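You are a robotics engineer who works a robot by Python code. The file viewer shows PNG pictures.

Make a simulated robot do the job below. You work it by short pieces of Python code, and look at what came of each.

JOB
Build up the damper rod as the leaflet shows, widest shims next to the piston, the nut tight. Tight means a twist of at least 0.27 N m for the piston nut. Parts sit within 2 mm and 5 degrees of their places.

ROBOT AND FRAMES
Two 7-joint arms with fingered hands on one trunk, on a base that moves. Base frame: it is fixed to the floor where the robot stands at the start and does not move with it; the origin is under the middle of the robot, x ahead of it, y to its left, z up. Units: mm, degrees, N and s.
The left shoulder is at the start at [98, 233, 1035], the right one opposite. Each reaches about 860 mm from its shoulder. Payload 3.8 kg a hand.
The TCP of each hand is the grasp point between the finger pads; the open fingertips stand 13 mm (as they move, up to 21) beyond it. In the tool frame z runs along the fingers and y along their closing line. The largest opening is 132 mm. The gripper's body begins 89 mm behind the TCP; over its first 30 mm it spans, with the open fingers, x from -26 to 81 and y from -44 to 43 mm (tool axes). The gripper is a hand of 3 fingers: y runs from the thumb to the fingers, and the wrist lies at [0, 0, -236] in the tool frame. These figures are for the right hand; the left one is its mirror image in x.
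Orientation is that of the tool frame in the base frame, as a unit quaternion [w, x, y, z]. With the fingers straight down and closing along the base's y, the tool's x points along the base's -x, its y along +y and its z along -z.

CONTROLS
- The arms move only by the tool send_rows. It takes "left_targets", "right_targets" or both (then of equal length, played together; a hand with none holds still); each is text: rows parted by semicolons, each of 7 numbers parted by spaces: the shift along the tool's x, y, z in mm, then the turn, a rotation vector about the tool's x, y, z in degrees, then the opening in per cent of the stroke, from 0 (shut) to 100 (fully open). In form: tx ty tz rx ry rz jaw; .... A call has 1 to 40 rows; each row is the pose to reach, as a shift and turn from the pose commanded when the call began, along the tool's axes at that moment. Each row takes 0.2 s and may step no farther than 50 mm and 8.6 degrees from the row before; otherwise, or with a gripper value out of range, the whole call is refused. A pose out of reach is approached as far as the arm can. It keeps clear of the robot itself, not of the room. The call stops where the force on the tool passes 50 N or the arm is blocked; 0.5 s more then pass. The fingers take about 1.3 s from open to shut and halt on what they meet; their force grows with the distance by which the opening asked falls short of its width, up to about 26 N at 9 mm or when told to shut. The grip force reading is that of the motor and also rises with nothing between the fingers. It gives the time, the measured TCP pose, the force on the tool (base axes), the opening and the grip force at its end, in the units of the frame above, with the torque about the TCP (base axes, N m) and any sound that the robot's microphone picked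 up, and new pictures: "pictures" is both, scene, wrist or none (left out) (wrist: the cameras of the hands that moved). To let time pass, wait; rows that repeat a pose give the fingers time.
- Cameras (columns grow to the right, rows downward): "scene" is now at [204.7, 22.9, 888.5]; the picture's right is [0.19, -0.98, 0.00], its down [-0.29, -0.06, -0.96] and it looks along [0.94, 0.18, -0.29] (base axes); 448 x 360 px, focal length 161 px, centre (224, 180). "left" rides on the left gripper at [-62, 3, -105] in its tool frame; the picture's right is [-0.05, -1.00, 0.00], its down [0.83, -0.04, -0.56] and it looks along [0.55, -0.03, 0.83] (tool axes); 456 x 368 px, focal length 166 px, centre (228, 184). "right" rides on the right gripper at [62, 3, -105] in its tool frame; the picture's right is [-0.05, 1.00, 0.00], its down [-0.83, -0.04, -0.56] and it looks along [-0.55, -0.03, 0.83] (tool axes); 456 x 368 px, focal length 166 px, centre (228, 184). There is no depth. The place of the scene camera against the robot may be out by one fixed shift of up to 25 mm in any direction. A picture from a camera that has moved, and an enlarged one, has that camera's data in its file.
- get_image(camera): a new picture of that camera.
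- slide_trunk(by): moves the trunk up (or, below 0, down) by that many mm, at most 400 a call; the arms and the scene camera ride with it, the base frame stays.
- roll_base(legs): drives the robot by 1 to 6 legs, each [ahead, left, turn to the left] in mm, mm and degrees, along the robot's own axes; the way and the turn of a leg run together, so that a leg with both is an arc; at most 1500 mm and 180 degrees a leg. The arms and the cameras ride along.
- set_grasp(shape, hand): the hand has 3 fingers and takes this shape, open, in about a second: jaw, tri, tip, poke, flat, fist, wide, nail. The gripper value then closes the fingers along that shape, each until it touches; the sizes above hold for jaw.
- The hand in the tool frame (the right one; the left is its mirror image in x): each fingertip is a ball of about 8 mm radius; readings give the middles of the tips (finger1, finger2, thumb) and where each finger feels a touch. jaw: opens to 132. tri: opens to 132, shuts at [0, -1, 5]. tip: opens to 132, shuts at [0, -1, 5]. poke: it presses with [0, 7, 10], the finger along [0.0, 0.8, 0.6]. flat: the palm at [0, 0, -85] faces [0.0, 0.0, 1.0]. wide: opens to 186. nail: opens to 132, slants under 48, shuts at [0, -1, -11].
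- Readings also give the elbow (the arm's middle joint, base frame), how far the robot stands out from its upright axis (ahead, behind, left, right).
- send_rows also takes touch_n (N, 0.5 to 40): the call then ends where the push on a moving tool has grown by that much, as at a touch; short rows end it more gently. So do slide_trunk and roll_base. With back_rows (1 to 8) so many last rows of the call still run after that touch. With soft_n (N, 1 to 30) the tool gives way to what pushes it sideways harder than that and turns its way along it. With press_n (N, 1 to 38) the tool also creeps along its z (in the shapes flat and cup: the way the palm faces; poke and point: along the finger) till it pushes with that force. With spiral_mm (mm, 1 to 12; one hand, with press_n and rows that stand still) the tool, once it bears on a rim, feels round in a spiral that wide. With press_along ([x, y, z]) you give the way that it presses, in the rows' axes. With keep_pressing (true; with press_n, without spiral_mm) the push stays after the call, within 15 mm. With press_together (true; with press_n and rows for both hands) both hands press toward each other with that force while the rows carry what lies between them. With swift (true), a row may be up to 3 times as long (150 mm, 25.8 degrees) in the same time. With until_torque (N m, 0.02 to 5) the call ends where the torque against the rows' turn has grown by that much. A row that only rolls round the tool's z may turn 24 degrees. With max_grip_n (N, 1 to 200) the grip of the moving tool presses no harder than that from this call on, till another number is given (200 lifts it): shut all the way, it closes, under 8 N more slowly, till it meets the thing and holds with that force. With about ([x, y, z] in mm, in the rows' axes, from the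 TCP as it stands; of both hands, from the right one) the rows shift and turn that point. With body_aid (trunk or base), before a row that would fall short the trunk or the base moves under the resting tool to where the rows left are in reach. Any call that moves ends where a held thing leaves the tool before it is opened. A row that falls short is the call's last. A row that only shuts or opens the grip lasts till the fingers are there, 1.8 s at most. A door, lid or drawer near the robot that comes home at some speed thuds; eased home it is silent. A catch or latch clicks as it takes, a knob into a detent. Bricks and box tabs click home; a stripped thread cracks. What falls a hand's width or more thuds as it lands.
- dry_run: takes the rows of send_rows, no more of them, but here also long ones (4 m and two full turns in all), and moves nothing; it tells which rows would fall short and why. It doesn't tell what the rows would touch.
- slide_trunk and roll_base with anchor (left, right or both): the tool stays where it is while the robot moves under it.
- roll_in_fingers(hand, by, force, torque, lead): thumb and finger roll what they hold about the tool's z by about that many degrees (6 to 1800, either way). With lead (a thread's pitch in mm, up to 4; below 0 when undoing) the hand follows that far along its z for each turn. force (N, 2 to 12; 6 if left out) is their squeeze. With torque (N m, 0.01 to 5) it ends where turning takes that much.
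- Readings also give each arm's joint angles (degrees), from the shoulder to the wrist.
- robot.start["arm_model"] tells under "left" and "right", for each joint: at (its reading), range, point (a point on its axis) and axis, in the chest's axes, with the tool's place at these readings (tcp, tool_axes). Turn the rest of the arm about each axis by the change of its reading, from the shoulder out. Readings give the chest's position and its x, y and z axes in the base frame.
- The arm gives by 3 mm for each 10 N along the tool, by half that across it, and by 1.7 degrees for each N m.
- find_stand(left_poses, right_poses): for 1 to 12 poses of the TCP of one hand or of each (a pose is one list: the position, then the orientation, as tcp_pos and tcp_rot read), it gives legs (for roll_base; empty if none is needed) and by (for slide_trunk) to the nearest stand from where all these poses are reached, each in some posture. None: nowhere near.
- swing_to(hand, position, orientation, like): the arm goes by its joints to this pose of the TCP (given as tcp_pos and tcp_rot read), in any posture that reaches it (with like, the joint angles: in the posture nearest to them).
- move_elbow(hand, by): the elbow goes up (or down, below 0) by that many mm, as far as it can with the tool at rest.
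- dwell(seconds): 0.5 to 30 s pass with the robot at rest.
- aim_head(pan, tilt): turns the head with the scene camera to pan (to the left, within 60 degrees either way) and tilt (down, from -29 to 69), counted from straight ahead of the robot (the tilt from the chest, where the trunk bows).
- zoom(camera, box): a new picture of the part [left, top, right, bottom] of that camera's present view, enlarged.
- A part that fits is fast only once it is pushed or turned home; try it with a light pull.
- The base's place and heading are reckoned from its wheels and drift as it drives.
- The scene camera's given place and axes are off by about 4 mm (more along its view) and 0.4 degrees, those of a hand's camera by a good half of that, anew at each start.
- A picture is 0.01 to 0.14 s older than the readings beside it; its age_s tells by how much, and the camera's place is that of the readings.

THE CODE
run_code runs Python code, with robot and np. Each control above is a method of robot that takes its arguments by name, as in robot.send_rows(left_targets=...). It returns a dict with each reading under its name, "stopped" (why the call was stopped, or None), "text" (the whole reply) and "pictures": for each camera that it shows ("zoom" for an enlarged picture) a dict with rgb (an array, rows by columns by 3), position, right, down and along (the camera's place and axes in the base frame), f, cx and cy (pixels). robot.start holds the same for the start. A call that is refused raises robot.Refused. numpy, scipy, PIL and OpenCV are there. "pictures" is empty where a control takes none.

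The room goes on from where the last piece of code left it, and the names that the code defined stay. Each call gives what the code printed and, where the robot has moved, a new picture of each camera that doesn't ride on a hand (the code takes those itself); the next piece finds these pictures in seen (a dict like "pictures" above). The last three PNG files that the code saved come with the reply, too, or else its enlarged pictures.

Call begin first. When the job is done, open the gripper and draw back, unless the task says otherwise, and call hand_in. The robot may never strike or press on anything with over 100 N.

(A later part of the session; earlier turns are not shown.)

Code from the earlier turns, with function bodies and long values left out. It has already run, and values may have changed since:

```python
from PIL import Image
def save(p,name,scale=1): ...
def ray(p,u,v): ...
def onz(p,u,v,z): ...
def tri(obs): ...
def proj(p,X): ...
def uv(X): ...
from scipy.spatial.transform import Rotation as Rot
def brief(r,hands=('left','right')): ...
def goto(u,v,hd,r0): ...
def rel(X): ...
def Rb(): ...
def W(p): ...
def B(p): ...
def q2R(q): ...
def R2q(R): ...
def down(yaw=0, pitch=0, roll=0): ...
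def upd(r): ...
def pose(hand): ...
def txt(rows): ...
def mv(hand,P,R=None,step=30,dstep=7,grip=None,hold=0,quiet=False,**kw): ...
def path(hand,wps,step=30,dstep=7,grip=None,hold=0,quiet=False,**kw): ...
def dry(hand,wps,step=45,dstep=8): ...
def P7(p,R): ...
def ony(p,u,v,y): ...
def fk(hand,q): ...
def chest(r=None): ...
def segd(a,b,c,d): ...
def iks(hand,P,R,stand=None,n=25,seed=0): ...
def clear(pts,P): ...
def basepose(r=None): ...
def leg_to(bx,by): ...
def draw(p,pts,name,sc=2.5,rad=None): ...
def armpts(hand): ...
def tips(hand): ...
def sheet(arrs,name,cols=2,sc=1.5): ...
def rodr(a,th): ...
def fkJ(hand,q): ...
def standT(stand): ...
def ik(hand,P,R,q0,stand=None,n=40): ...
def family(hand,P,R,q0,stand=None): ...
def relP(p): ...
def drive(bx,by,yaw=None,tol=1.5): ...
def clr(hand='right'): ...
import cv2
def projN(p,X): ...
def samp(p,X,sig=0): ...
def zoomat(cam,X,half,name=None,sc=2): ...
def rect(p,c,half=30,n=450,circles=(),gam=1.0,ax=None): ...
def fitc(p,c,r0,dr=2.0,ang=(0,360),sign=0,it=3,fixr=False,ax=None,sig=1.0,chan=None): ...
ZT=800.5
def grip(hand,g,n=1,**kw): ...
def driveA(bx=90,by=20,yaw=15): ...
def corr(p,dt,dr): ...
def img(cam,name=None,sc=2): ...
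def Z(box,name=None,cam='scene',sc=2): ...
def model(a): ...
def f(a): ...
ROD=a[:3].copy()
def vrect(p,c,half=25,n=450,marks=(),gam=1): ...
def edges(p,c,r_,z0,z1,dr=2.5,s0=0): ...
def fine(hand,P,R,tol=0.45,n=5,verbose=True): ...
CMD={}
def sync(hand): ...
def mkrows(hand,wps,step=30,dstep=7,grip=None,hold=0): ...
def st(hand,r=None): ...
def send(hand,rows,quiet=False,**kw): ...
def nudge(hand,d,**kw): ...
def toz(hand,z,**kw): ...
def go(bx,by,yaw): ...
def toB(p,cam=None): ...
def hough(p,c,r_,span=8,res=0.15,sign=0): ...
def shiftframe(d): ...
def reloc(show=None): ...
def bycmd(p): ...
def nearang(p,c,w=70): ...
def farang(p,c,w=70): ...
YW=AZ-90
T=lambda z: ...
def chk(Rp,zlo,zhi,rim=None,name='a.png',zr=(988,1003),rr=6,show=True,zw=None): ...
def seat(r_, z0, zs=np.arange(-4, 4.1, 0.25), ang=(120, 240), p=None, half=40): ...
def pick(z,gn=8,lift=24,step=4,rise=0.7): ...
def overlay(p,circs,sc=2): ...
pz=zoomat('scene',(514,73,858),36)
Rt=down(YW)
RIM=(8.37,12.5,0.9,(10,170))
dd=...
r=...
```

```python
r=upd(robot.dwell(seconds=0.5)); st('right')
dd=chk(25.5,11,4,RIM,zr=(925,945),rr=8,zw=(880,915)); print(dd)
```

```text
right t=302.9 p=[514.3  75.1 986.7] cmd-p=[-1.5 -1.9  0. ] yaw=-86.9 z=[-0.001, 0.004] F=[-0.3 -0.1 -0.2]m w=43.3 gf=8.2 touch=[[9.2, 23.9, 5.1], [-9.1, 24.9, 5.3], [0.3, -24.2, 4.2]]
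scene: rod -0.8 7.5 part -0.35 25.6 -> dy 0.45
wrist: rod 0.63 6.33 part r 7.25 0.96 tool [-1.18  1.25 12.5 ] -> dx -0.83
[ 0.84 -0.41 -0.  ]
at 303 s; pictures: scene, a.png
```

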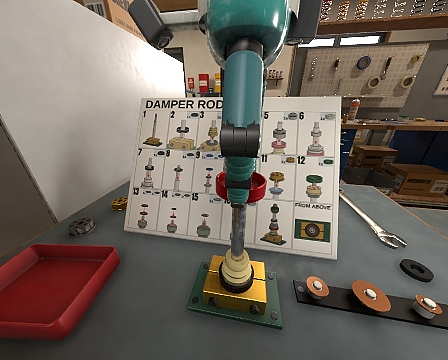

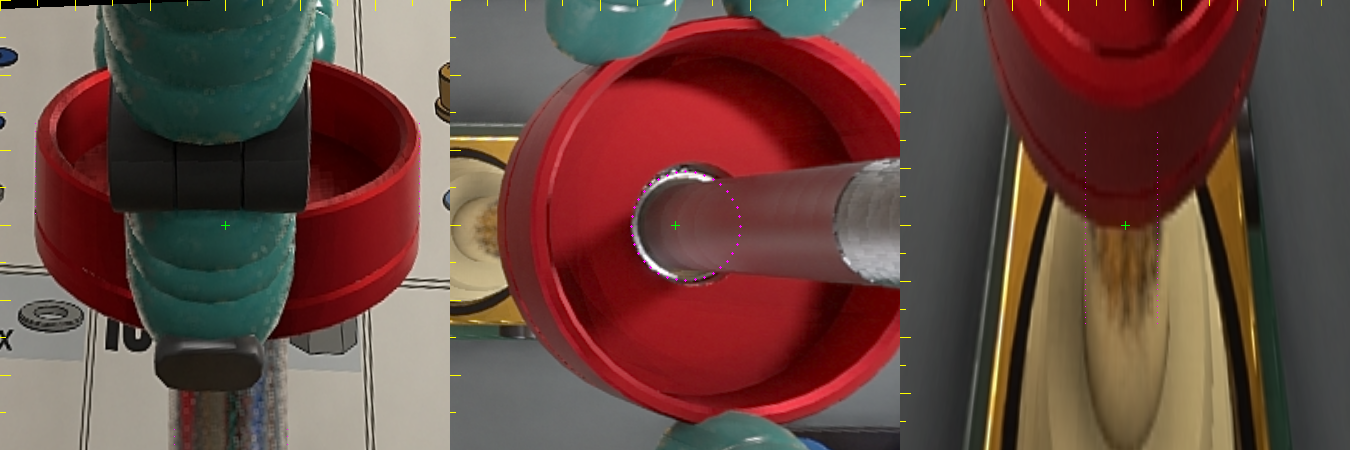

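```python
r=toz('right',978,step=2,touch_n=5,hold=2)
if not r['stopped']:
    r=toz('right',946,step=4,touch_n=4,hold=2)
    if not r['stopped']:
        r=grip('right',43,3)
        r=toz('right',1075,step=20,quiet=True)
a3=zoomat('scene',(514,73,875),50,'a.png',1.5)
```

```text
right t=305.4 p=[514.6  73.3 979.9] cmd-p=[-1.9 -0.1 -1.9] yaw=-86.9 z=[-0.001, 0.004] F=[-0.6  0.5 -0.5]m w=43.1 gf=8.0 touch=[[9.1, 24.4, 4.7], [-8.7, 25.0, 5.3], [0.8, -24.4, 3.7]]
right t=307.5 p=[514.4  74.2 947.9] cmd-p=[-1.6 -1.  -1.9] yaw=-86.9 z=[-0.001, 0.004] F=[-0.3  0.3 -0.3]m w=43.1 gf=7.5 touch=[[9.4, 24.2, 4.6], [-9.6, 24.4, 5.7], [-0.7, -24.5, 3.7]]
right t=309.1 p=[514.4  74.2 948.3] cmd-p=[-1.6 -1.  -2.3] yaw=-86.9 z=[-0.001, 0.004] F=[-0.2 -0.  -0.2]m w=56.2 gf=0.1 touch=None
at 311 s; pictures: scene, a.png
```

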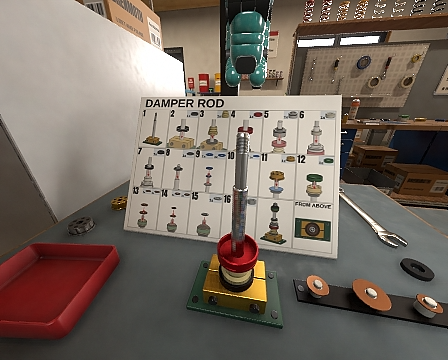

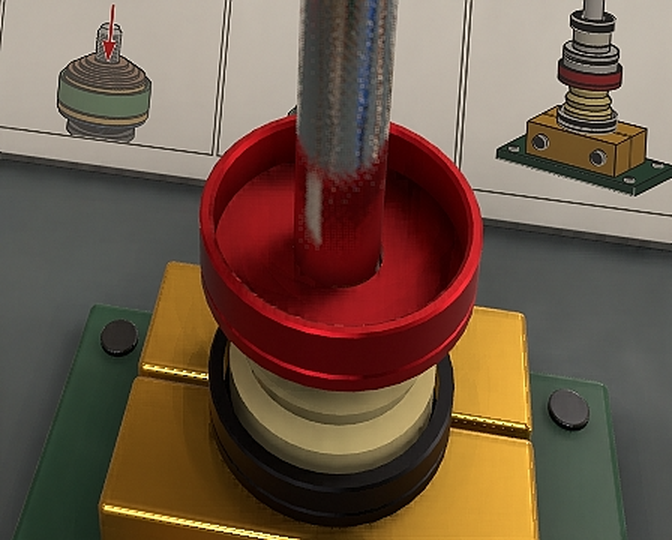

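```python
r=mv('right',(540,60,1150),down(40),quiet=True)
r=go(80,30,15)
r=upd(robot.aim_head(pan=-8,tilt=25))
def above_reloc(yw=20):
    Rt_=down(yw); r=mv('right',np.r_[(ROD-Rt_@[62,3,0])[:2],1100],Rt_,hold=2,quiet=True); return reloc()
a1=above_reloc()
r=mv('right',(440,100,1100),down(20),quiet=True)
rr=dry('right',[((400,112,950),down(60)),((385,112,830),down(60))])
print(img('scene')['position'])
pw=zoomat('right',(385,112,825),50)
sheet([a1,rect(pw,(385,112,825),35)],'a.png',2,1.2)
```

```text
base [83.23 34.01 15.7 ] None [-483.0, -1.0]
rod tip (array([ 515.19,   79.85, 1027.02]), np.float64(4.45), 1.0) shift [0.98 6.29 0.  ]
scene rod (np.float64(-0.32), np.float64(5.93))
every row is in reach
right fingertips at the last pose, as now bent (base frame): [[1699.0, 592.0, 825.0], [1715.0, 574.0, 824.0], [1652.0, 534.0, 826.0]]
[ 314.79   81.74 1055.06]
at 326 s; pictures: scene, a.png
```

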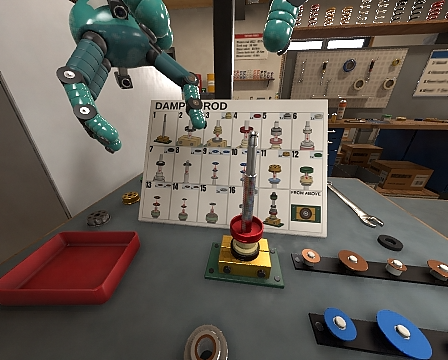

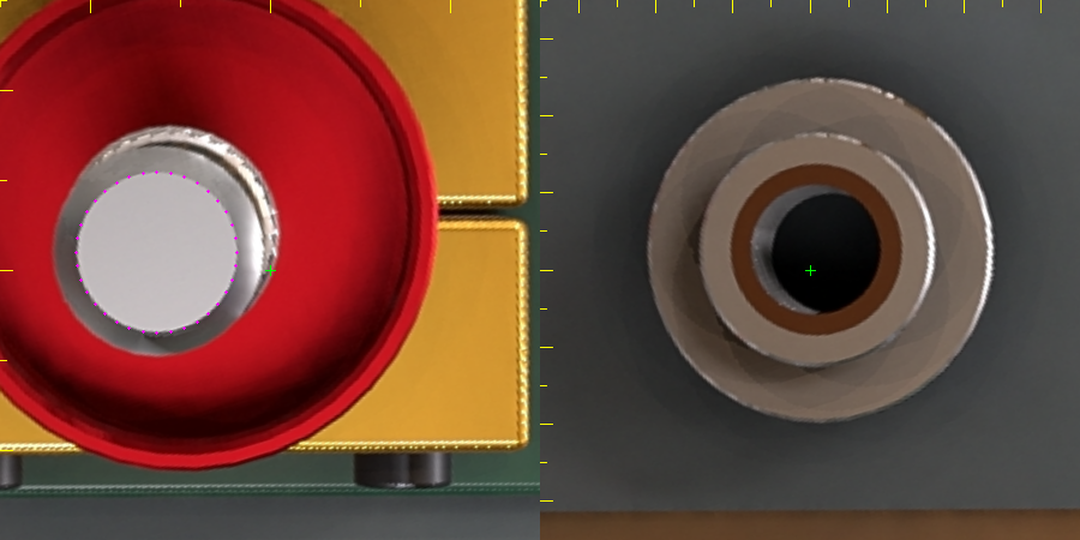

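```python
r=mv('left',(400,440,1060),down(70,0,-20),quiet=True)
r=go(52,28,15.7)
a1=above_reloc()
r=mv('right',(420,110,1080),down(50),quiet=True)
r=mv('right',(389,111,880),down(50),grip=48,hold=2)
pw=bycmd(zoomat('right',(388,111,820),40))
ct=fitc(pw,hough(pw,(388,111,830),11,6),11,0.8); print('bush',ct)
cb=fitc(pw,np.r_[ct[0][:2],ZT],22,2.5,ang=nearang(pw,ct[0],55)); print('bottom',cb)
ps=zoomat('scene',(388,111,815),40)
sheet([pw['rgb'],rect(pw,cb[0],32,circles=[cb[:2]]),ps['rgb']],'a.png',3,1)
```

```text
base [48.18 23.78 16.3 ] None [-483.0, -1.0]
rod tip (array([ 512.69,   73.99, 1027.02]), np.float64(4.48), 0.98) shift [-1.52  0.42  0.  ]
scene rod (np.float64(-0.8), np.float64(5.9))
right t=337.3 p=[385.6 111.4 882.6] cmd-p=[ 3.4 -0.4 -2.6] yaw=50.0 z=[0.006, -0.001] F=[ 0.   0.1 -0.2]m w=62.2 gf=0.1 touch=None
bush (array([391.14, 108.55, 830.  ]), np.float64(10.77), 1.0)
bottom (array([391.15, 108.47, 800.5 ]), np.float64(22.03), 1.0)
at 337 s; pictures: scene, a.png
```

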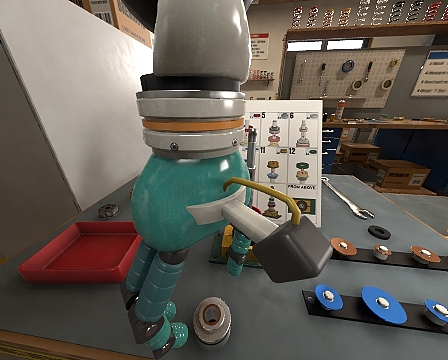

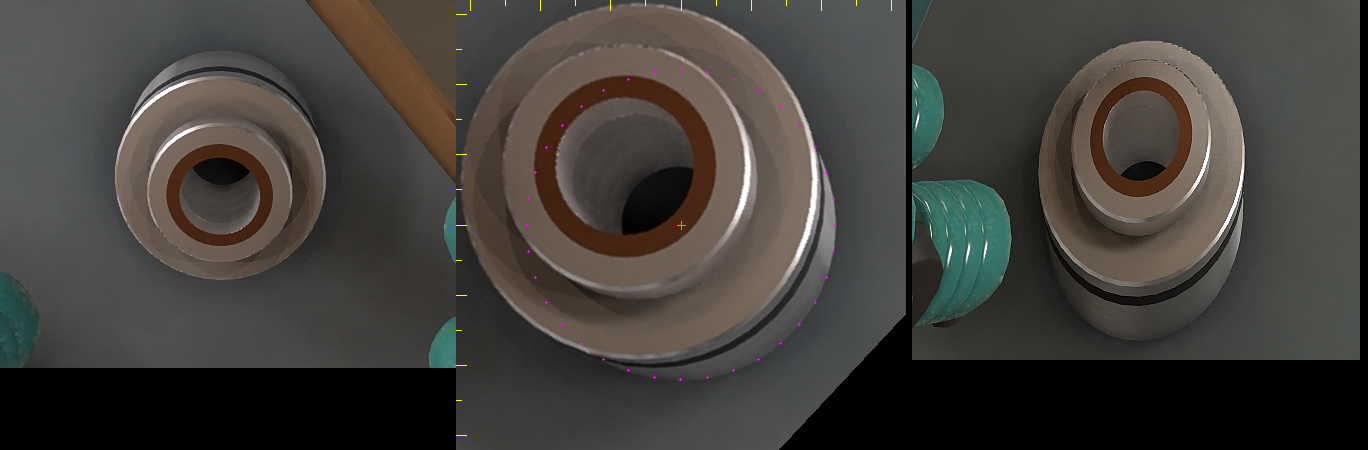

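```python
Rt=down(50)
r=mv('right',np.array([391.1,108.5,845])-Rt@[-1,1.5,0],Rt,quiet=True)
zg=pick(821,gn=10,step=6)
P,Rr=CMD['right']; p2=bycmd(zoomat('right',P-[0,0,5],40)); hb=zg-ZT
ch=fitc(p2,hough(p2,P-[0,0,hb-29.5],10.8,5),10.8,0.8); print('bush',ch,Rr.T@(ch[0]-P))
cb=fitc(p2,ch[0]-[0,0,29.5],22,1.5,ang=nearang(p2,P,50)); print('bottom',cb,Rr.T@(cb[0]-P))
off=Rr.T@(ch[0]-P); zt_=off[2]; off[2]=0
r=mv('right',(420,100,1100),down(30),quiet=True)
pz=img('scene'); d=ROD-pz['position']; AZ=np.degrees(np.arctan2(d[1],d[0])); print(pz['position'],AZ)
YW=AZ-90; Rt=down(YW)
r=mv('right',T(1090),Rt,quiet=True); r=toz('right',1027+hb+6,step=15,hold=2)
ZW=(905,935)
RIM=(10.8,zt_,0.9)
dd=chk(22,hb-2,hb-10,RIM); print(dd)
```

```text
right t=339.4 p=[391.2 105.9 826.4] cmd-p=[ 0.4  0.8 -5.4] yaw=50.0 z=[0.004, 0.001] F=[-0.9 -0.6 -0.1] w=62.2 gf=0.1 touch=None
 elbow [ 456. -132. 1229.] clear fore 309 upper 328 hand 357 trunk [-483.0, -1.0]
right t=341.2 p=[391.3 106.1 826.4] cmd-p=[ 0.3  0.7 -5.4] yaw=50.0 z=[0.004, 0.001] F=[-0.1 -0.   0.1]m w=37.5 gf=10.1 touch=[[9.8, 22.5, 5.8], [-8.8, 21.4, 5.1], [0.1, -21.1, 3.3]]
[[12.9, 26.6, 4.7], [-12.5, 26.5, 4.5], [0.2, -26.5, 3.9]]
right t=342.2 p=[391.6 107.  849.3] cmd-p=[ 0.  -0.2 -4.3] yaw=50.0 z=[0.004, 0.001] F=[ 0.4 -0.4 -0.3] w=37.4 gf=10.1 touch=[[9.5, 22.7, 4.8], [-9.5, 22.0, 5.0], [0.1, -21.1, 4.0]]
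bush (array([389.01, 106.99, 854.  ]), np.float64(10.37), 1.0) [ 1.5   2.13 -9.  ]
bottom (array([389.53, 107.29, 824.5 ]), np.float64(21.53), 1.0) [ 0.94  1.92 20.5 ]
[ 286.42   81.6  1055.96] -2.0194288153411915
right t=350.4 p=[ 510.3   72.9 1058.1] cmd-p=[ 1.8 -0.7 -4.6] yaw=-92.2 z=[0.001, 0.004] F=[ 0.1  0.5 -1. ]m w=37.1 gf=10.1 touch=[[8.8, 22.5, 5.3], [-9.1, 22.5, 5.4], [0.0, -20.8, 4.4]]
scene: rod -0.6 5.9 part -0.27 22.68 -> dy 0.33
wrist: rod -1.32 8.83 part r 10.33 1.0 tool [ 1.31  1.89 -9.  ] -> dx 1.08
[-1.1  -0.29 -0.  ]
at 350 s; pictures: scene, a.png
```

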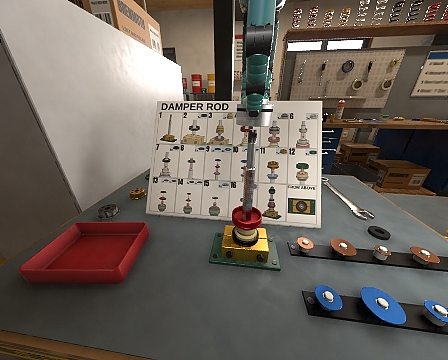

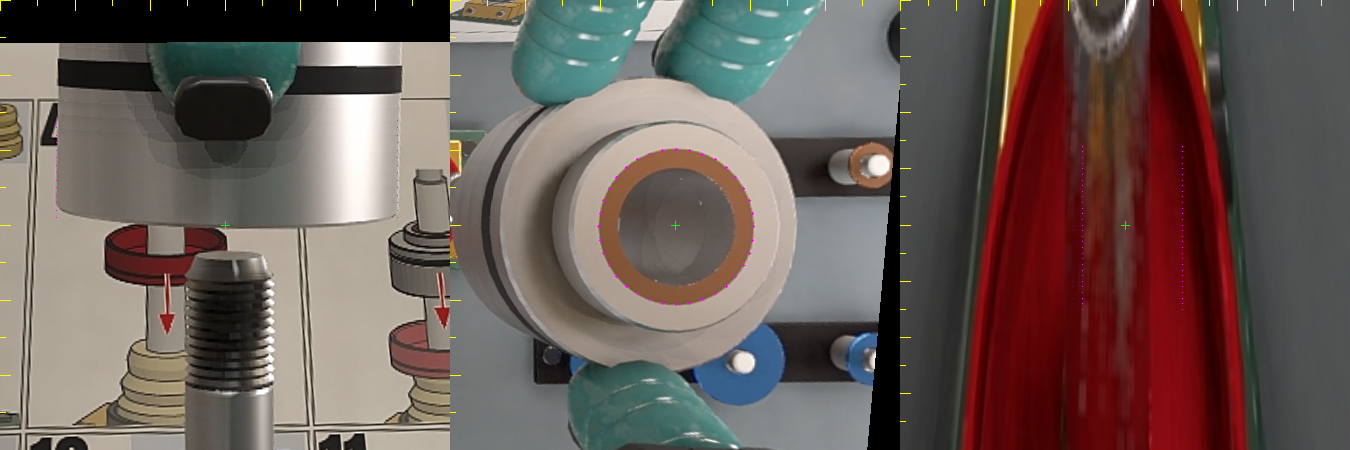

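```python
def blend(hand,k=0.5):
    pm,Rm=pose(hand); P,Rr=CMD[hand]
    CMD[hand]=(P+k*(pm-P),Rr@Rot.from_rotvec(0.5*k*Rot.from_matrix(Rr.T@Rm).as_rotvec()).as_matrix())
_send=send
def send(hand,rows,quiet=False,**kw):
    r=_send(hand,rows,quiet,**kw)
    if not r['stopped'] and np.linalg.norm(r[hand+'_force'])<2.0 and 'press_n' not in kw and len(rows)>1 and rows[-1]==rows[-2]: blend(hand,0.4)
    return r
CMD['right']=(pose('right')[0].copy(),CMD['right'][1])
hb=25.3
r=nudge('right',(3.0,-0.3,0),hold=2)
P,Rr=CMD['right']; pw=bycmd(zoomat('right',P-[0,0,35],45))
cs=fitc(pw,np.r_[ROD[:2],973],7.8,1.5,ang=nearang(pw,ROD,80),fixr=True); ch=fitc(pw,P+Rr@[off[0],off[1],hb-29.5],10.8,0.9); print(cs,ch)
a1=rect(pw,np.r_[ROD[:2],973],20,circles=[cs[:2]])
r=toz('right',1027+hb-29.5+1,step=4,touch_n=3,hold=2)
def bore(rb,zb,rc=None,show=True):
    # rb: a circle on the held part (radius) at tool z zb; compare with the rod's top face
    P,Rr=CMD['right']; pw=bycmd(zoomat('right',P-[0,0,zb],25))
    c1=fitc(pw,P+Rr@[off[0],off[1],zb],rb,0.7,**(rc or {}))
    c2=fitc(pw,hough(pw,np.r_[c1[0][:2],ROD[2]],4.47,2.5),4.47,0.4,fixr=True)
    d=c2[0]-c1[0]; print('part',c1,'tool',Rr.T@(c1[0]-P),'rod',c2,'-> move',d)
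    return np.r_[d[:2],0],rect(pw,np.r_[c1[0][:2],c1[0][2]],15,circles=[c1[:2],(onz(pw,*proj(pw,c2[0]),c1[0][2]),4.47)],gam=0.7)
dd,a2=bore(10.8,hb-29.5)
sheet([a1,a2],'a.png',2,1.2)
```

```text
right t=351.1 p=[ 513.2   72.8 1057.7] cmd-p=[ 0.  -0.2  0.4] yaw=-92.2 z=[-0.001, 0.004] F=[ 0.3  0.1 -1.1]m w=37.1 gf=9.9 touch=[[9.0, 21.6, 4.9], [-9.2, 22.0, 4.6], [0.0, -21.1, 3.6]]
(array([514.56,  71.31, 973.  ]), 7.8, 0.67) (array([ 515.14,   74.53, 1062.14]), np.float64(11.41), 0.43)
right t=353.7 p=[ 513.8   72.9 1023.2] cmd-p=[-0.6 -0.2  0.6] yaw=-92.2 z=[0.001, 0.004] F=[ 0.1 -0.3 -0.7]m w=37.1 gf=9.7 touch=[[9.6, 22.3, 5.1], [-9.2, 22.2, 5.3], [-1.1, -21.4, 4.0]]
part (array([ 515.76,   74.27, 1027.76]), np.float64(11.22), 0.42) tool [ 1.59  2.21 -4.2 ] rod (array([ 515.2 ,   72.28, 1027.02]), 4.47, 1.0) -> move [-0.56 -1.99 -0.75]
at 354 s; pictures: scene, a.png
```

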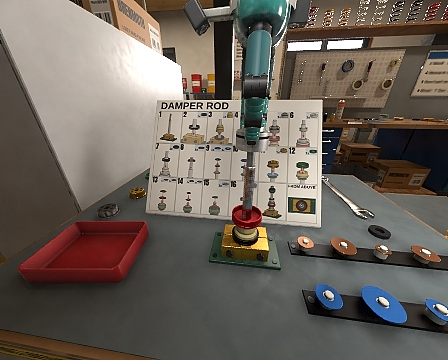

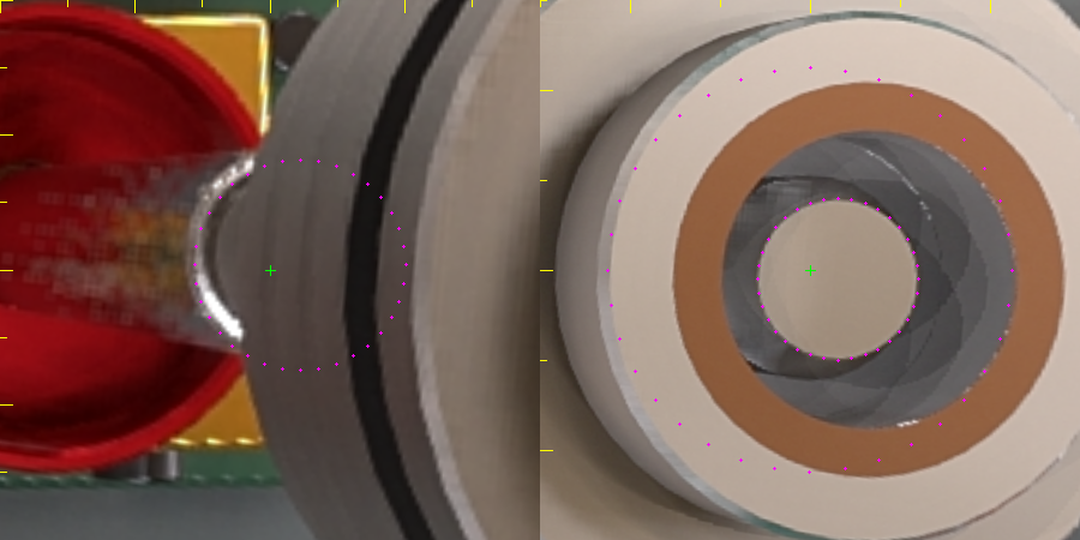

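```python
def scn(Rp,zlo,zhi,zr=(978,990),rr=6):
    P,Rr=CMD['right']
    pz=zoomat('scene',np.r_[ROD[:2],(P[2]-(zlo+zhi)/2+np.mean(zr))/2+5],42)
    e0=edges(pz,ROD,rr,*zr); e1=edges(pz,ROD,Rp,P[2]-zlo,P[2]-zhi,dr=2.5); dy=e1[0]-e0[0]
    print('scene: rod',float(e0[0]),float(e0[1]),'part',float(e1[0]),float(e1[1]),'-> dy',round(dy,2))
    return -dy*e0[2],vrect(pz,np.r_[ROD[:2],P[2]-(zlo+zhi)/2-8],30,marks=[(e0[0]+sg*e0[1],*zr) for sg in(1,-1)]+[(e1[0]+sg*e1[1],P[2]-zlo-3,P[2]-zhi+3) for sg in (1,-1)])[0]
d1,a1=scn(22.5,23,17,zr=(977,986))
r=nudge('right',(0,0.5*(d1[1]+0.9),0),quiet=True)
r=toz('right',1003,step=5,touch_n=4,quiet=True)
r=toz('right',988,step=2,touch_n=5,hold=2)
if not r['stopped']: r=toz('right',946,step=4,touch_n=5,hold=2)
a3=zoomat('scene',(514,73,915),60)
sheet([a1,a3['rgb']],'a.png',2,1.2)
```

```text
scene: rod -0.47 5.88 part -0.25 22.4 -> dy 0.22
right t=357.8 p=[513.9  73.3 987.2] cmd-p=[-0.4 -0.2  0.8] yaw=-92.2 z=[0.002, 0.002] F=[-0.4 -1.4 -0.8]m w=37.1 gf=9.5 touch=[[8.5, 21.7, 5.3], [-9.1, 22.1, 4.6], [-0.5, -21.0, 3.4]]
right t=361.1 p=[513.2  73.4 946.1] cmd-p=[ 0.2 -0.3 -0.1] yaw=-92.2 z=[-0.001, 0.004] F=[-0.7 -0.2 -0.8]m w=38.0 gf=9.9 touch=[[9.2, 21.7, 4.6], [-9.4, 22.3, 4.6], [-0.1, -21.3, 3.6]]
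at 361 s; pictures: scene, a.png
```

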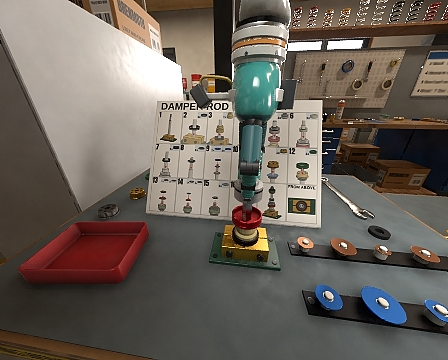

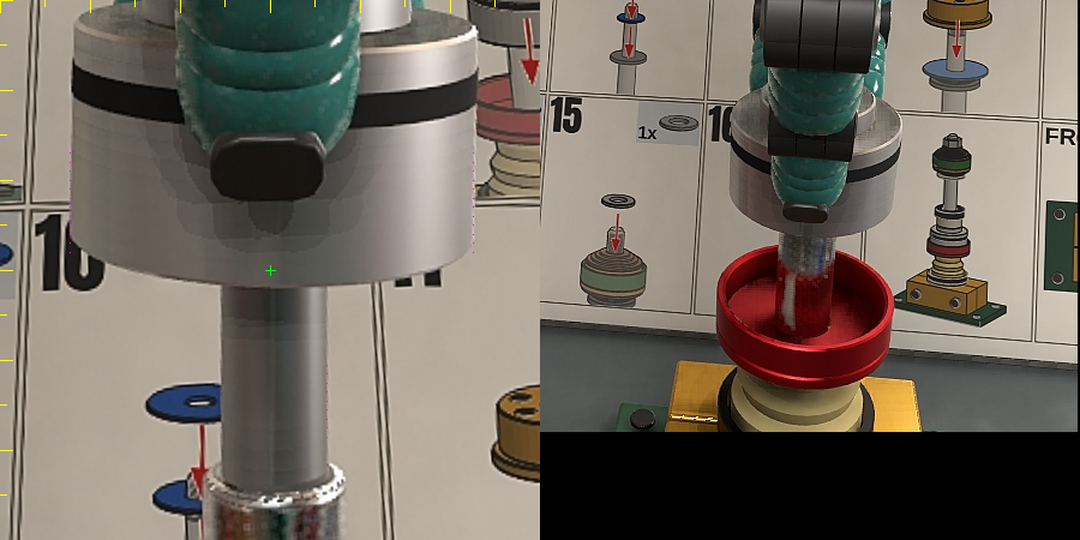

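```python
r=grip('right',39,3)
r=toz('right',1075,step=20,quiet=True)
pz=zoomat('scene',(514,73,880),45)
Image.fromarray(overlay(pz,[(10.8,908.5),(25.5,876),(24,838)])).save('b.png')
```

```text
right t=362.7 p=[513.7  74.1 946.3] cmd-p=[-0.4 -0.9 -0.3] yaw=-92.2 z=[0.001, 0.004] F=[-0.2  0.1 -0.3]m w=50.5 gf=0.0 touch=None
at 365 s; pictures: scene, b.png
```

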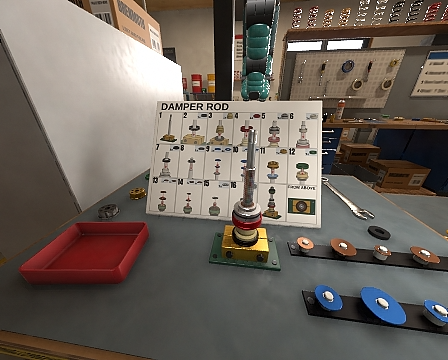

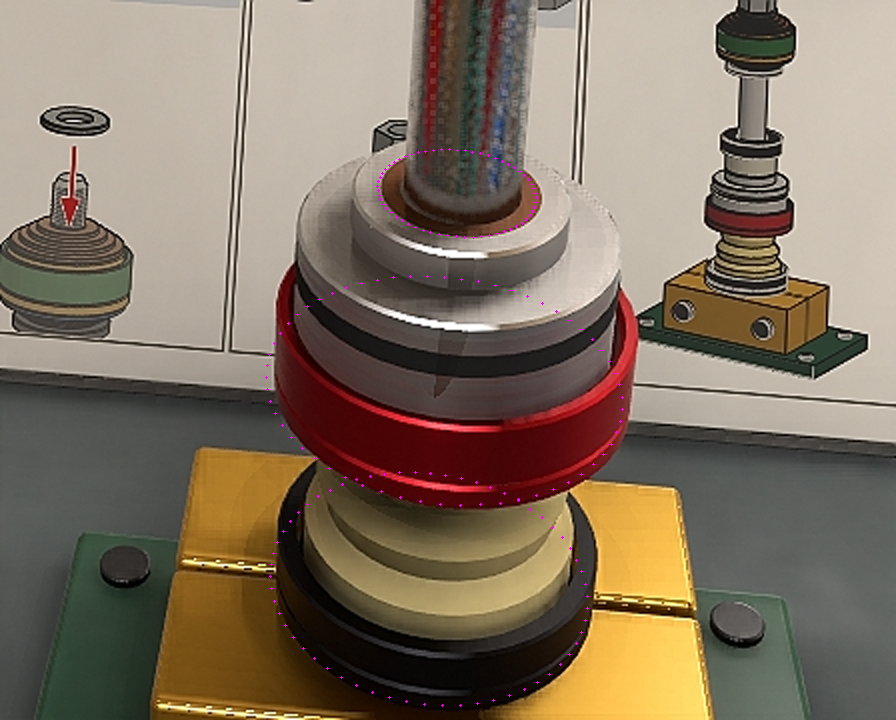

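```python
r=path('right',[((513,73,1150),None),((470,-200,1160),down(10))],quiet=True)
r=go(175,260,62)
st('right'); clr()
r=upd(robot.aim_head(pan=-45,tilt=20))
r=mv('right',(862,328,1140),down(60),grip=38,quiet=True); clr()
r=toz('right',1000,quiet=True); clr()
r=toz('right',880,hold=2); clr()
pw=bycmd(zoomat('right',(860,328,808),40))
ch=fitc(pw,hough(pw,(860,328,814),8.3,12),8.3,0.8); print(ch)
cb=fitc(pw,np.r_[ch[0][:2],ZT],15,2.5,ang=nearang(pw,ch[0],55)); print('bottom',cb)
sheet([pw['rgb'],rect(pw,ch[0],25,circles=[ch[:2]])],'a.png',2,1.2)
```

```text
base [177.48 261.58  61.4 ] None [-483.0, -2.0]
right t=375.5 p=[ 631.5  396.9 1158. ] cmd-p=[0. 0. 0.] yaw=55.3 z=[0.003, 0.004] F=[-0.1 -0.  -0.2]m w=50.5 gf=0.1 touch=None
 elbow [ 678.  105. 1348.] clear fore 282 upper 276 hand 165 trunk [-483.0, -2.0]
 elbow [ 686.   93. 1324.] clear fore 256 upper 254 hand 138 trunk [-483.0, -2.0]
 elbow [ 694.   88. 1297.] clear fore 202 upper 228 hand 119 trunk [-483.0, -2.0]
right t=383.8 p=[863.2 329.  884.7] cmd-p=[-1.2 -1.  -4.7] yaw=60.0 z=[0.007, 0.005] F=[-0.   0.1 -0.2]m w=49.6 gf=0.0 touch=None
 elbow [ 708.  119. 1272.] clear fore 121 upper 201 hand 117 trunk [-483.0, -2.0]
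(array([854.2 , 330.63, 814.  ]), np.float64(7.89), 1.0)
bottom (array([854.63, 331.46, 800.5 ]), np.float64(14.77), 1.0)
at 384 s; pictures: scene, a.png
```

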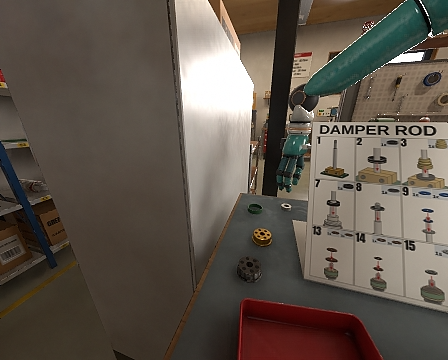

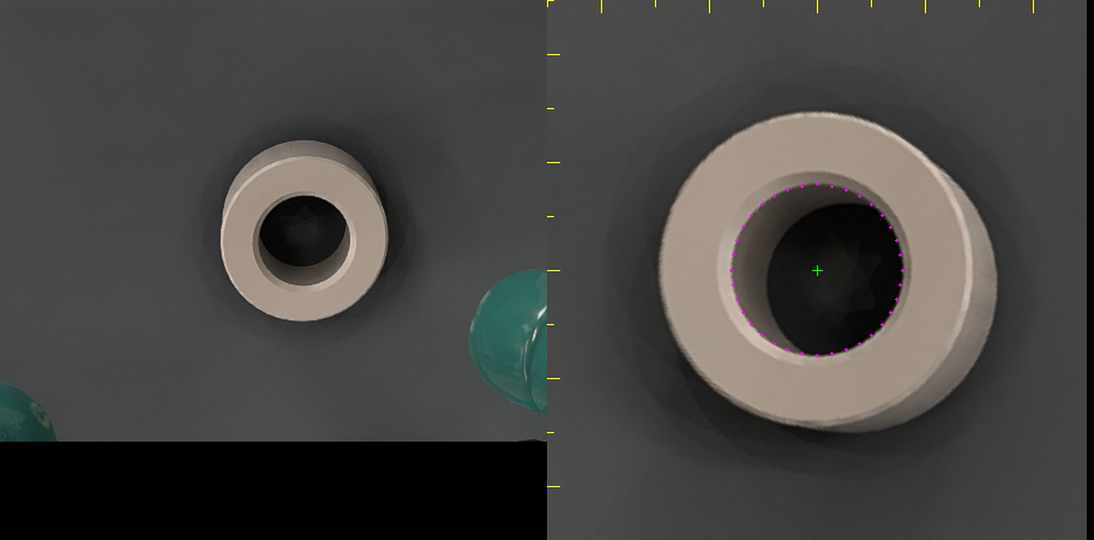

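```python
def settle(hand='right',k=0.7):
    upd(robot.dwell(seconds=0.5)); blend(hand,k)
def look(c,r_,h,span=4,rb=None,half=35):
    pw=bycmd(zoomat('right',(c[0],c[1],ZT+h/2),half))
    ch=fitc(pw,hough(pw,(c[0],c[1],ZT+h),r_,span),r_,0.6); print('top',ch)
    if rb:
        cb=fitc(pw,np.r_[ch[0][:2],ZT],rb,2,ang=nearang(pw,ch[0],55)); print('bottom',cb); return ch,cb,pw
    return ch,None,pw
settle()
Rt=down(60)
r=mv('right',np.array([855,332,845]),Rt,hold=2); clr()
ch,cb,pw=look((855,332),8.2,12.5,rb=15)
r=mv('right',np.r_[cb[0][:2],835]-Rt@[0,2,0],Rt,quiet=True)
zg=pick(815)
def inhand(rt,h,rb=None,span=5):
    global off,hb
    P,Rr=CMD['right']; p2=bycmd(zoomat('right',P-[0,0,8],35))
    ch=fitc(p2,hough(p2,P-[0,0,hb-h],rt,span),rt,0.6); print('top',ch,Rr.T@(ch[0]-P))
    ci=[ch[:2]]
    if rb:
        cb=fitc(p2,ch[0]-[0,0,h],rb,1.5,ang=nearang(p2,P,50)); print('bottom',cb,Rr.T@(cb[0]-P))
    off=Rr.T@(ch[0]-P); off[2]=0
    sheet([p2['rgb'],rect(p2,ch[0],25,circles=ci,gam=0.7)],'a.png',2,1.1)
hb=zg-ZT
inhand(8.2,12.5,15)
```

```text
right t=385.2 p=[854.1 331.1 844.7] cmd-p=[0.9 0.9 0.3] yaw=60.0 z=[0.007, 0.005] F=[-0.1  0.4 -0.1]m w=49.6 gf=0.0 touch=None
 elbow [ 712.  136. 1261.] clear fore 96 upper 190 hand 108 trunk [-483.0, -2.0]
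top (array([855.83, 333.11, 813.  ]), np.float64(8.04), 1.0)
bottom (array([856.29, 333.74, 800.5 ]), np.float64(14.92), 1.0)
right t=387.2 p=[857.9 333.2 816.7] cmd-p=[ 0.2 -0.4 -1.7] yaw=59.9 z=[-0.004, 0.002] F=[-0.5  0.   0.5] w=49.6 gf=0.0 touch=None
 elbow [ 716.  151. 1244.] clear fore 87 upper 172 hand 116 trunk [-483.0, -2.0]
right t=389.0 p=[857.9 333.2 816.9] cmd-p=[ 0.1 -0.3 -1.2] yaw=59.9 z=[-0.004, 0.002] F=[-0.1 -0.1  0.3]m w=21.7 gf=8.0 touch=[[9.2, 15.7, 4.4], [-8.3, 15.1, 5.1], [0.2, -12.0, 4.0]]
[[11.9, 21.0, 4.7], [-12.2, 19.3, 5.8], [-0.1, -17.2, 4.1]]
right t=390.0 p=[856.7 331.8 840.4] cmd-p=[ 1.2  1.2 -0.2] yaw=59.9 z=[-0.004, 0.002] F=[ 0.6 -0.2  0.7] w=21.4 gf=7.9 touch=[[8.6, 16.3, 4.8], [-8.6, 14.5, 5.3], [0.2, -12.1, 4.3]]
top (array([853.3 , 332.83, 837.58]), np.float64(8.01), 0.95) [1.83 3.72 2.69]
bottom (array([854.03, 333.65, 825.08]), np.float64(14.77), 0.97) [ 0.76  3.46 15.19]
at 390 s; pictures: scene, a.png
```

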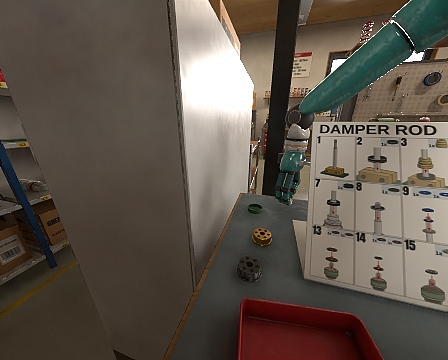

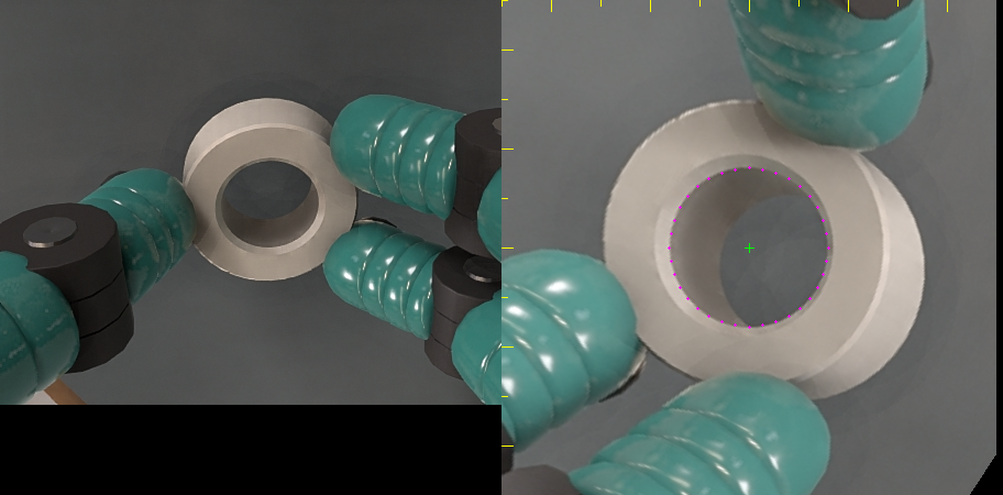

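```python
def out_and_home():
    r=toz('right',1000,quiet=True); r=toz('right',1155,quiet=True)
    r=mv('right',(620,330,1160),down(55),quiet=True); clr()
    r=go(52,28,15.7)
    r=upd(robot.aim_head(pan=-8,tilt=25))
    a1=above_reloc()
    global AZ,YW,Rt
    pz=img('scene'); d=ROD-pz['position']; AZ=np.degrees(np.arctan2(d[1],d[0])); YW=AZ-90; Rt=down(YW)
    return a1
a1=out_and_home()
hb=17; off=np.array([0,3.6,0])
def hover(gap=5):
    global Rt
    Rt=down(YW)
    r=mv('right',T(1085),Rt,hold=2,quiet=True); settle()
    r=mv('right',T(1027+hb+gap),Rt,step=15,hold=2)
def sho(rp,zp,ang=(0,360)):
    P,Rr=CMD['right']; pw=bycmd(zoomat('right',P-[0,0,30],40))
    cs=fitc(pw,hough(pw,np.r_[ROD[:2],973],7.6,4),7.8,0.8,ang=nearang(pw,ROD,100),fixr=True)
    ch=fitc(pw,hough(pw,P+Rr@[off[0],off[1],zp],rp,2),rp,0.6,ang=ang)
    dx=(cs[0]-ch[0])@Rr[:,1]; print('shoulder',cs,'part',ch,Rr.T@(ch[0]-P),'move along y',round(dx,2))
    return dx*Rr[:,1],rect(pw,np.r_[ROD[:2],973],25,circles=[cs[:2]]),rect(pw,ch[0],20,circles=[ch[:2]],gam=0.7)
hover()
d1,a1=scn(15,hb-1,hb-6,zr=(988,1003)); d2,a2,a3=sho(8.2,hb-12.5)
sheet([a1,a2,a3],'a.png',3,1)
```

```text
elbow [ 673.   47. 1319.] clear fore 255 upper 254 hand 155 trunk [-483.0, -2.0]
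base [48.15 23.9  16.5 ] None [-484.0, -3.0]
rod tip (array([ 514.86,   78.61, 1027.02]), np.float64(4.48), 0.95) shift [0.66 5.04 0.  ]
scene rod (np.float64(-0.92), np.float64(5.88))
right t=411.3 p=[ 512.7   73.2 1049.5] cmd-p=[-2.1  0.4 -0.5] yaw=-90.7 z=[0.005, 0.005] F=[ 0.2 -0.1  0.4]m w=22.6 gf=8.4 touch=[[8.6, 16.4, 5.6], [-9.1, 14.8, 5.2], [0.2, -11.6, 4.1]]
scene: rod -0.27 5.88 part 1.03 14.98 -> dy 1.3
shoulder (array([515.37,  71.81, 973.  ]), 7.8, 0.85) part (array([ 514.91,   73.56, 1044.7 ]), np.float64(8.15), 1.0) [0.17 3.46 4.5 ] move along y 0.41
at 411 s; pictures: scene, a.png
```

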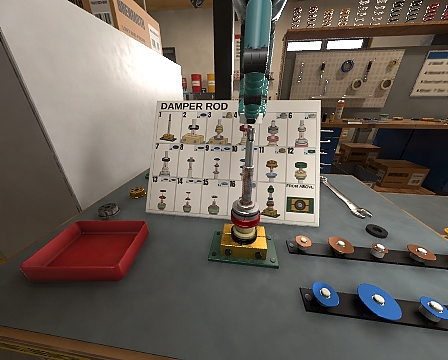

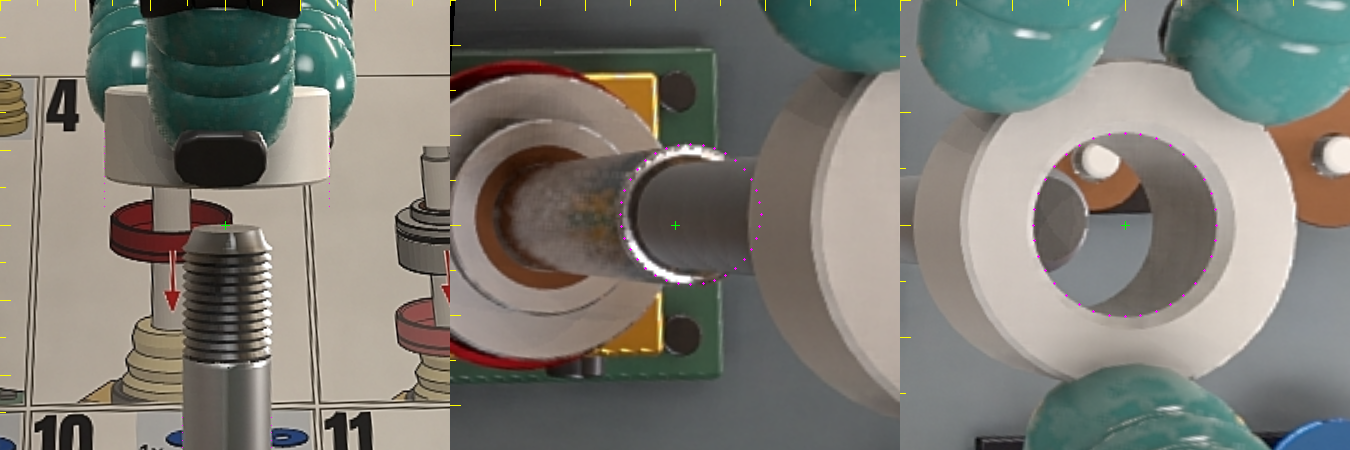

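```python
def thread_low(gopen,zend=946):
    r=toz('right',973+hb+4,step=5,touch_n=3,hold=1)
    if r['stopped']: return False
    r=toz('right',973+hb-10,step=2,touch_n=5,hold=2)
    if r['stopped']: return False
    r=toz('right',zend,step=4,touch_n=5,hold=2)
    if r['stopped']: return False
    r=grip('right',gopen,3); r=toz('right',1075,step=20,quiet=True); return True
r=nudge('right',d1+d2,hold=1,quiet=True)
print(thread_low(27))
pz=zoomat('scene',(514,73,905),45)
Image.fromarray(overlay(pz,[(14.5,921.5),(15,909)],1.5)).save('b.png')
```

```text
right t=414.9 p=[511.8  72.7 995. ] cmd-p=[-0.3 -0.8 -1. ] yaw=-90.7 z=[0.005, 0.005] F=[-0.2 -0.5  0.9] w=22.1 gf=7.8 touch=[[8.6, 16.1, 5.8], [-8.7, 15.6, 4.1], [0.4, -12.5, 4.3]]
right t=417.0 p=[512.8  72.  979.6] cmd-p=[-1.1  0.1  0.4] yaw=-90.7 z=[0.005, 0.005] F=[ 0.6 -0.7  0.5]m w=22.2 gf=7.8 touch=[[9.0, 16.1, 4.5], [-8.8, 14.5, 4.5], [0.2, -12.7, 5.1]]
right t=419.4 p=[511.7  72.2 945.9] cmd-p=[ 0.3 -0.1  0.1] yaw=-90.7 z=[0.005, 0.005] F=[ 0.1 -0.8  0.2]m w=20.5 gf=7.3 touch=[[8.4, 14.5, 4.5], [-9.3, 14.8, 5.1], [-0.8, -12.3, 5.0]]
right t=421.0 p=[511.6  72.3 946. ] cmd-p=[ 0.3 -0.1 -0. ] yaw=-90.7 z=[0.005, 0.005] F=[ 0.1 -0.1  0.1]m w=35.5 gf=0.1 touch=None
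True
at 423 s; pictures: scene, b.png
```

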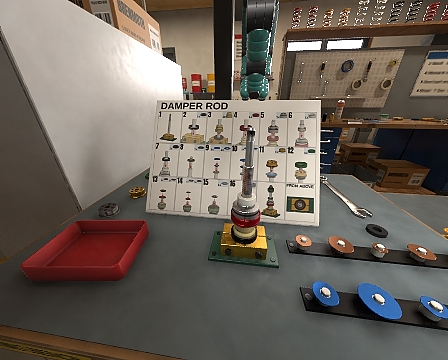

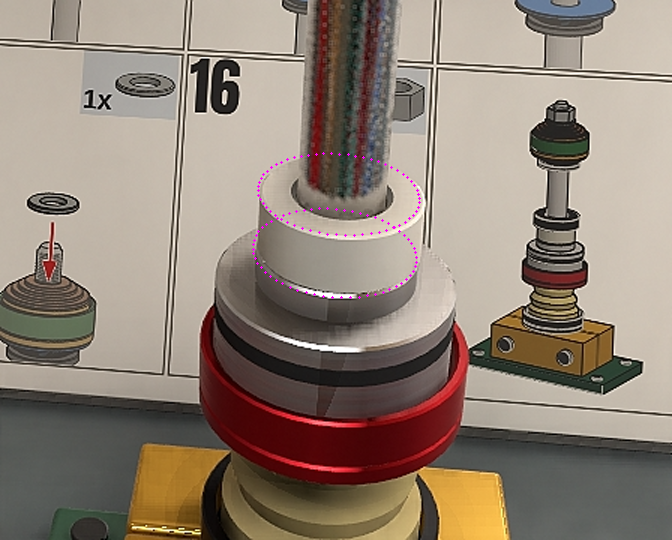

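```python
r=mv('right',(520,-60,1075),down(-20),quiet=True)
r=mv('right',(545,-170,1000),down(0),grip=100,hold=2); settle()
p0=bycmd(img('right'))
Image.fromarray(rect(p0,(500,-170,816),190,n=950)).save('b.png')
```

```text
right t=428.3 p=[ 542.1 -170.3  997.7] cmd-p=[2.9 0.3 2.3] yaw=-0.2 z=[-0.002, 0.004] F=[-0.1  0.1 -0. ]m w=131.7 gf=0.1 touch=None
at 429 s; pictures: scene, b.png
```

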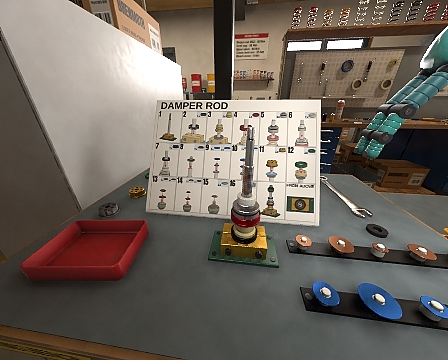

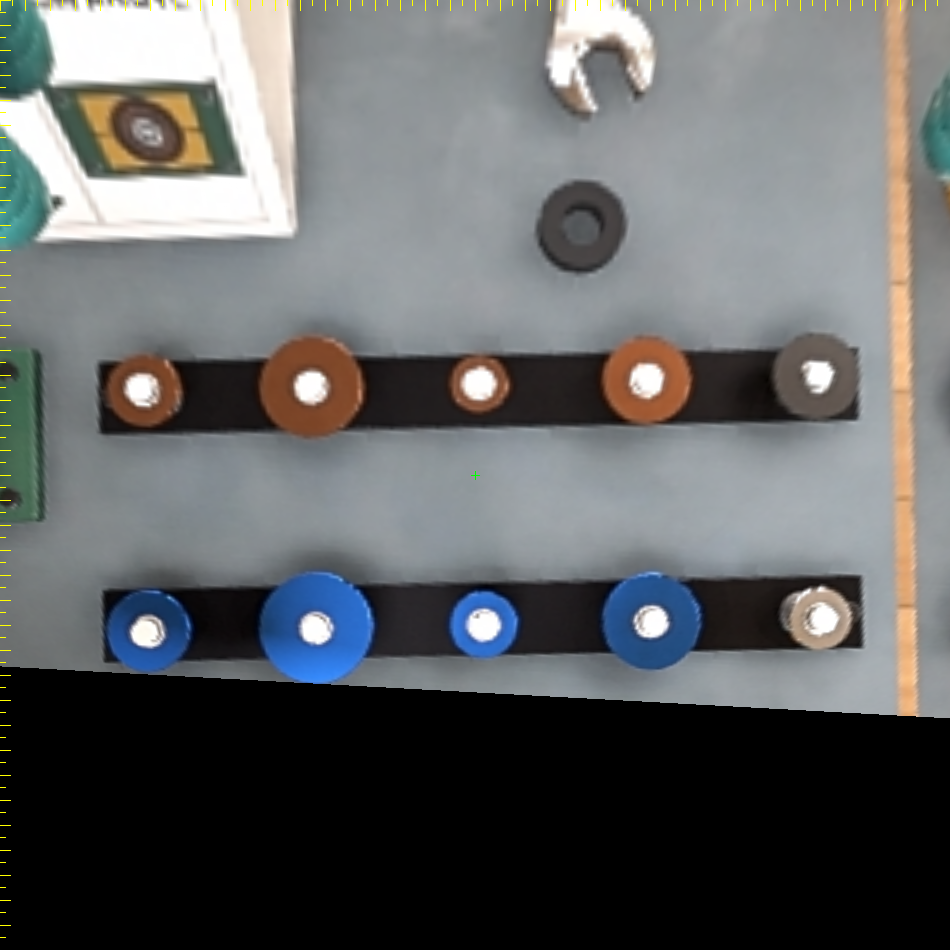

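```python
SH={n:np.array([500+(475-v)/2.5,-170+(475-u)/2.5,d]) for n,(u,v,d) in dict(c3=(145,390,29),c1=(312,387,41),c4=(480,383,23),c2=(647,380,35),grey=(815,376,34),b2=(150,631,33),b4=(317,627,45),b1=(484,624,27),b3=(651,621,39),silver=(818,618,25)).items()}
Rt=down(0)
r=mv('right',(602,-214,880),Rt,grip=40,hold=2,quiet=True); settle()
r=mv('right',(602,-214,845),Rt,hold=2)
ch,cb,pw=look((602,-214),8.2,8,span=6,rb=17)
ps=zoomat('scene',(602,-214,808),35)
sheet([pw['rgb'],rect(pw,cb[0],25,circles=[cb[:2]],gam=0.7),ps['rgb']],'a.png',3,1)
```

```text
right t=432.0 p=[ 600.6 -213.6  844.3] cmd-p=[ 1.4 -0.4  0.7] yaw=0.2 z=[0.001, -0.006] F=[-0.1  0.1 -0.4]m w=51.3 gf=0.1 touch=None
top (array([ 603.11, -214.59,  808.5 ]), np.float64(8.23), 0.95)
bottom (array([ 603.38, -214.6 ,  800.5 ]), np.float64(17.99), 1.0)
at 432 s; pictures: scene, a.png
```

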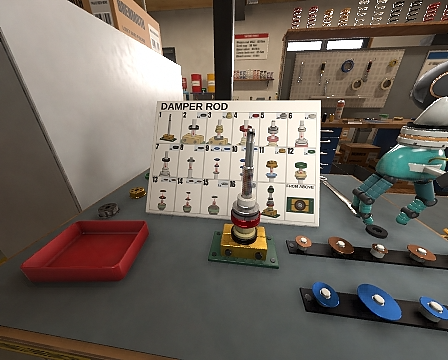

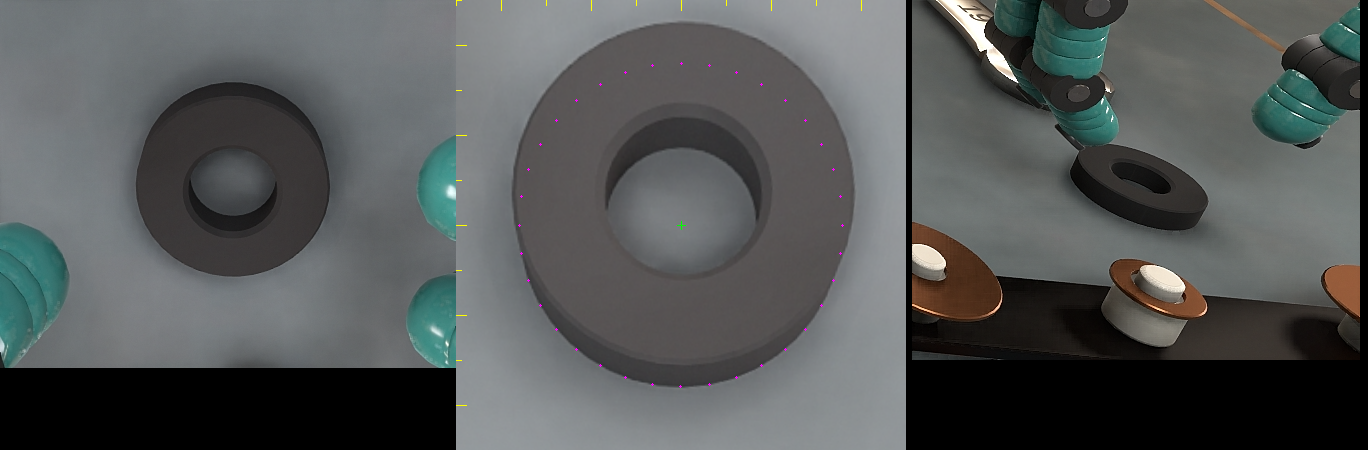

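```python
r=mv('right',np.r_[cb[0][:2],825]-Rt@[0,2,0],Rt,quiet=True)
zg=pick(811,step=2,rise=0.0)
hb=zg-ZT
inhand(8.2,7.5,18)
```

```text
right t=434.5 p=[ 603.2 -215.7  819.5] cmd-p=[ 0.2 -0.9  0. ] yaw=0.2 z=[0.003, -0.007] F=[-0.3  0.4 -0.2] w=51.3 gf=0.0 touch=None
  ! stopped in row 7 (right hand): the force on the tool changed by as much as was asked; the commanded pose now lies on the row's line, as far along as the tool got
 elbow [ 416. -368. 1231.] clear fore 175 upper 444 hand 175 trunk [-484.0, -3.0]
right t=437.2 p=[ 603.3 -216.3  822.2] cmd-p=[ 0.1 -0.2 -1.5] yaw=0.2 z=[0.003, -0.007] F=[ 0.1 -0.2  0.2]m w=15.2 gf=8.2 touch=[[7.4, 18.3, 14.0], [-7.3, 17.4, 13.8], [0.1, -17.8, 14.2]]
[[11.5, 19.0, 4.0], [-11.7, 19.1, 5.6], [-0.9, -15.1, 4.0]]
right t=438.2 p=[ 603.7 -216.4  848.6] cmd-p=[-0.4 -0.  -3.3] yaw=0.2 z=[0.003, -0.007] F=[-0.4  0.1 -0.6] w=15.2 gf=7.9 touch=[[7.5, 17.8, 14.0], [-6.6, 17.8, 14.1], [0.4, -17.3, 14.7]]
top (array([ 603.11, -215.09,  833.95]), np.float64(8.15), 0.9) [ 0.37  1.36 12.66]
bottom (array([ 603.24, -215.05,  826.45]), np.float64(17.63), 0.97) [ 0.25  1.42 20.16]
at 438 s; pictures: scene, a.png
```

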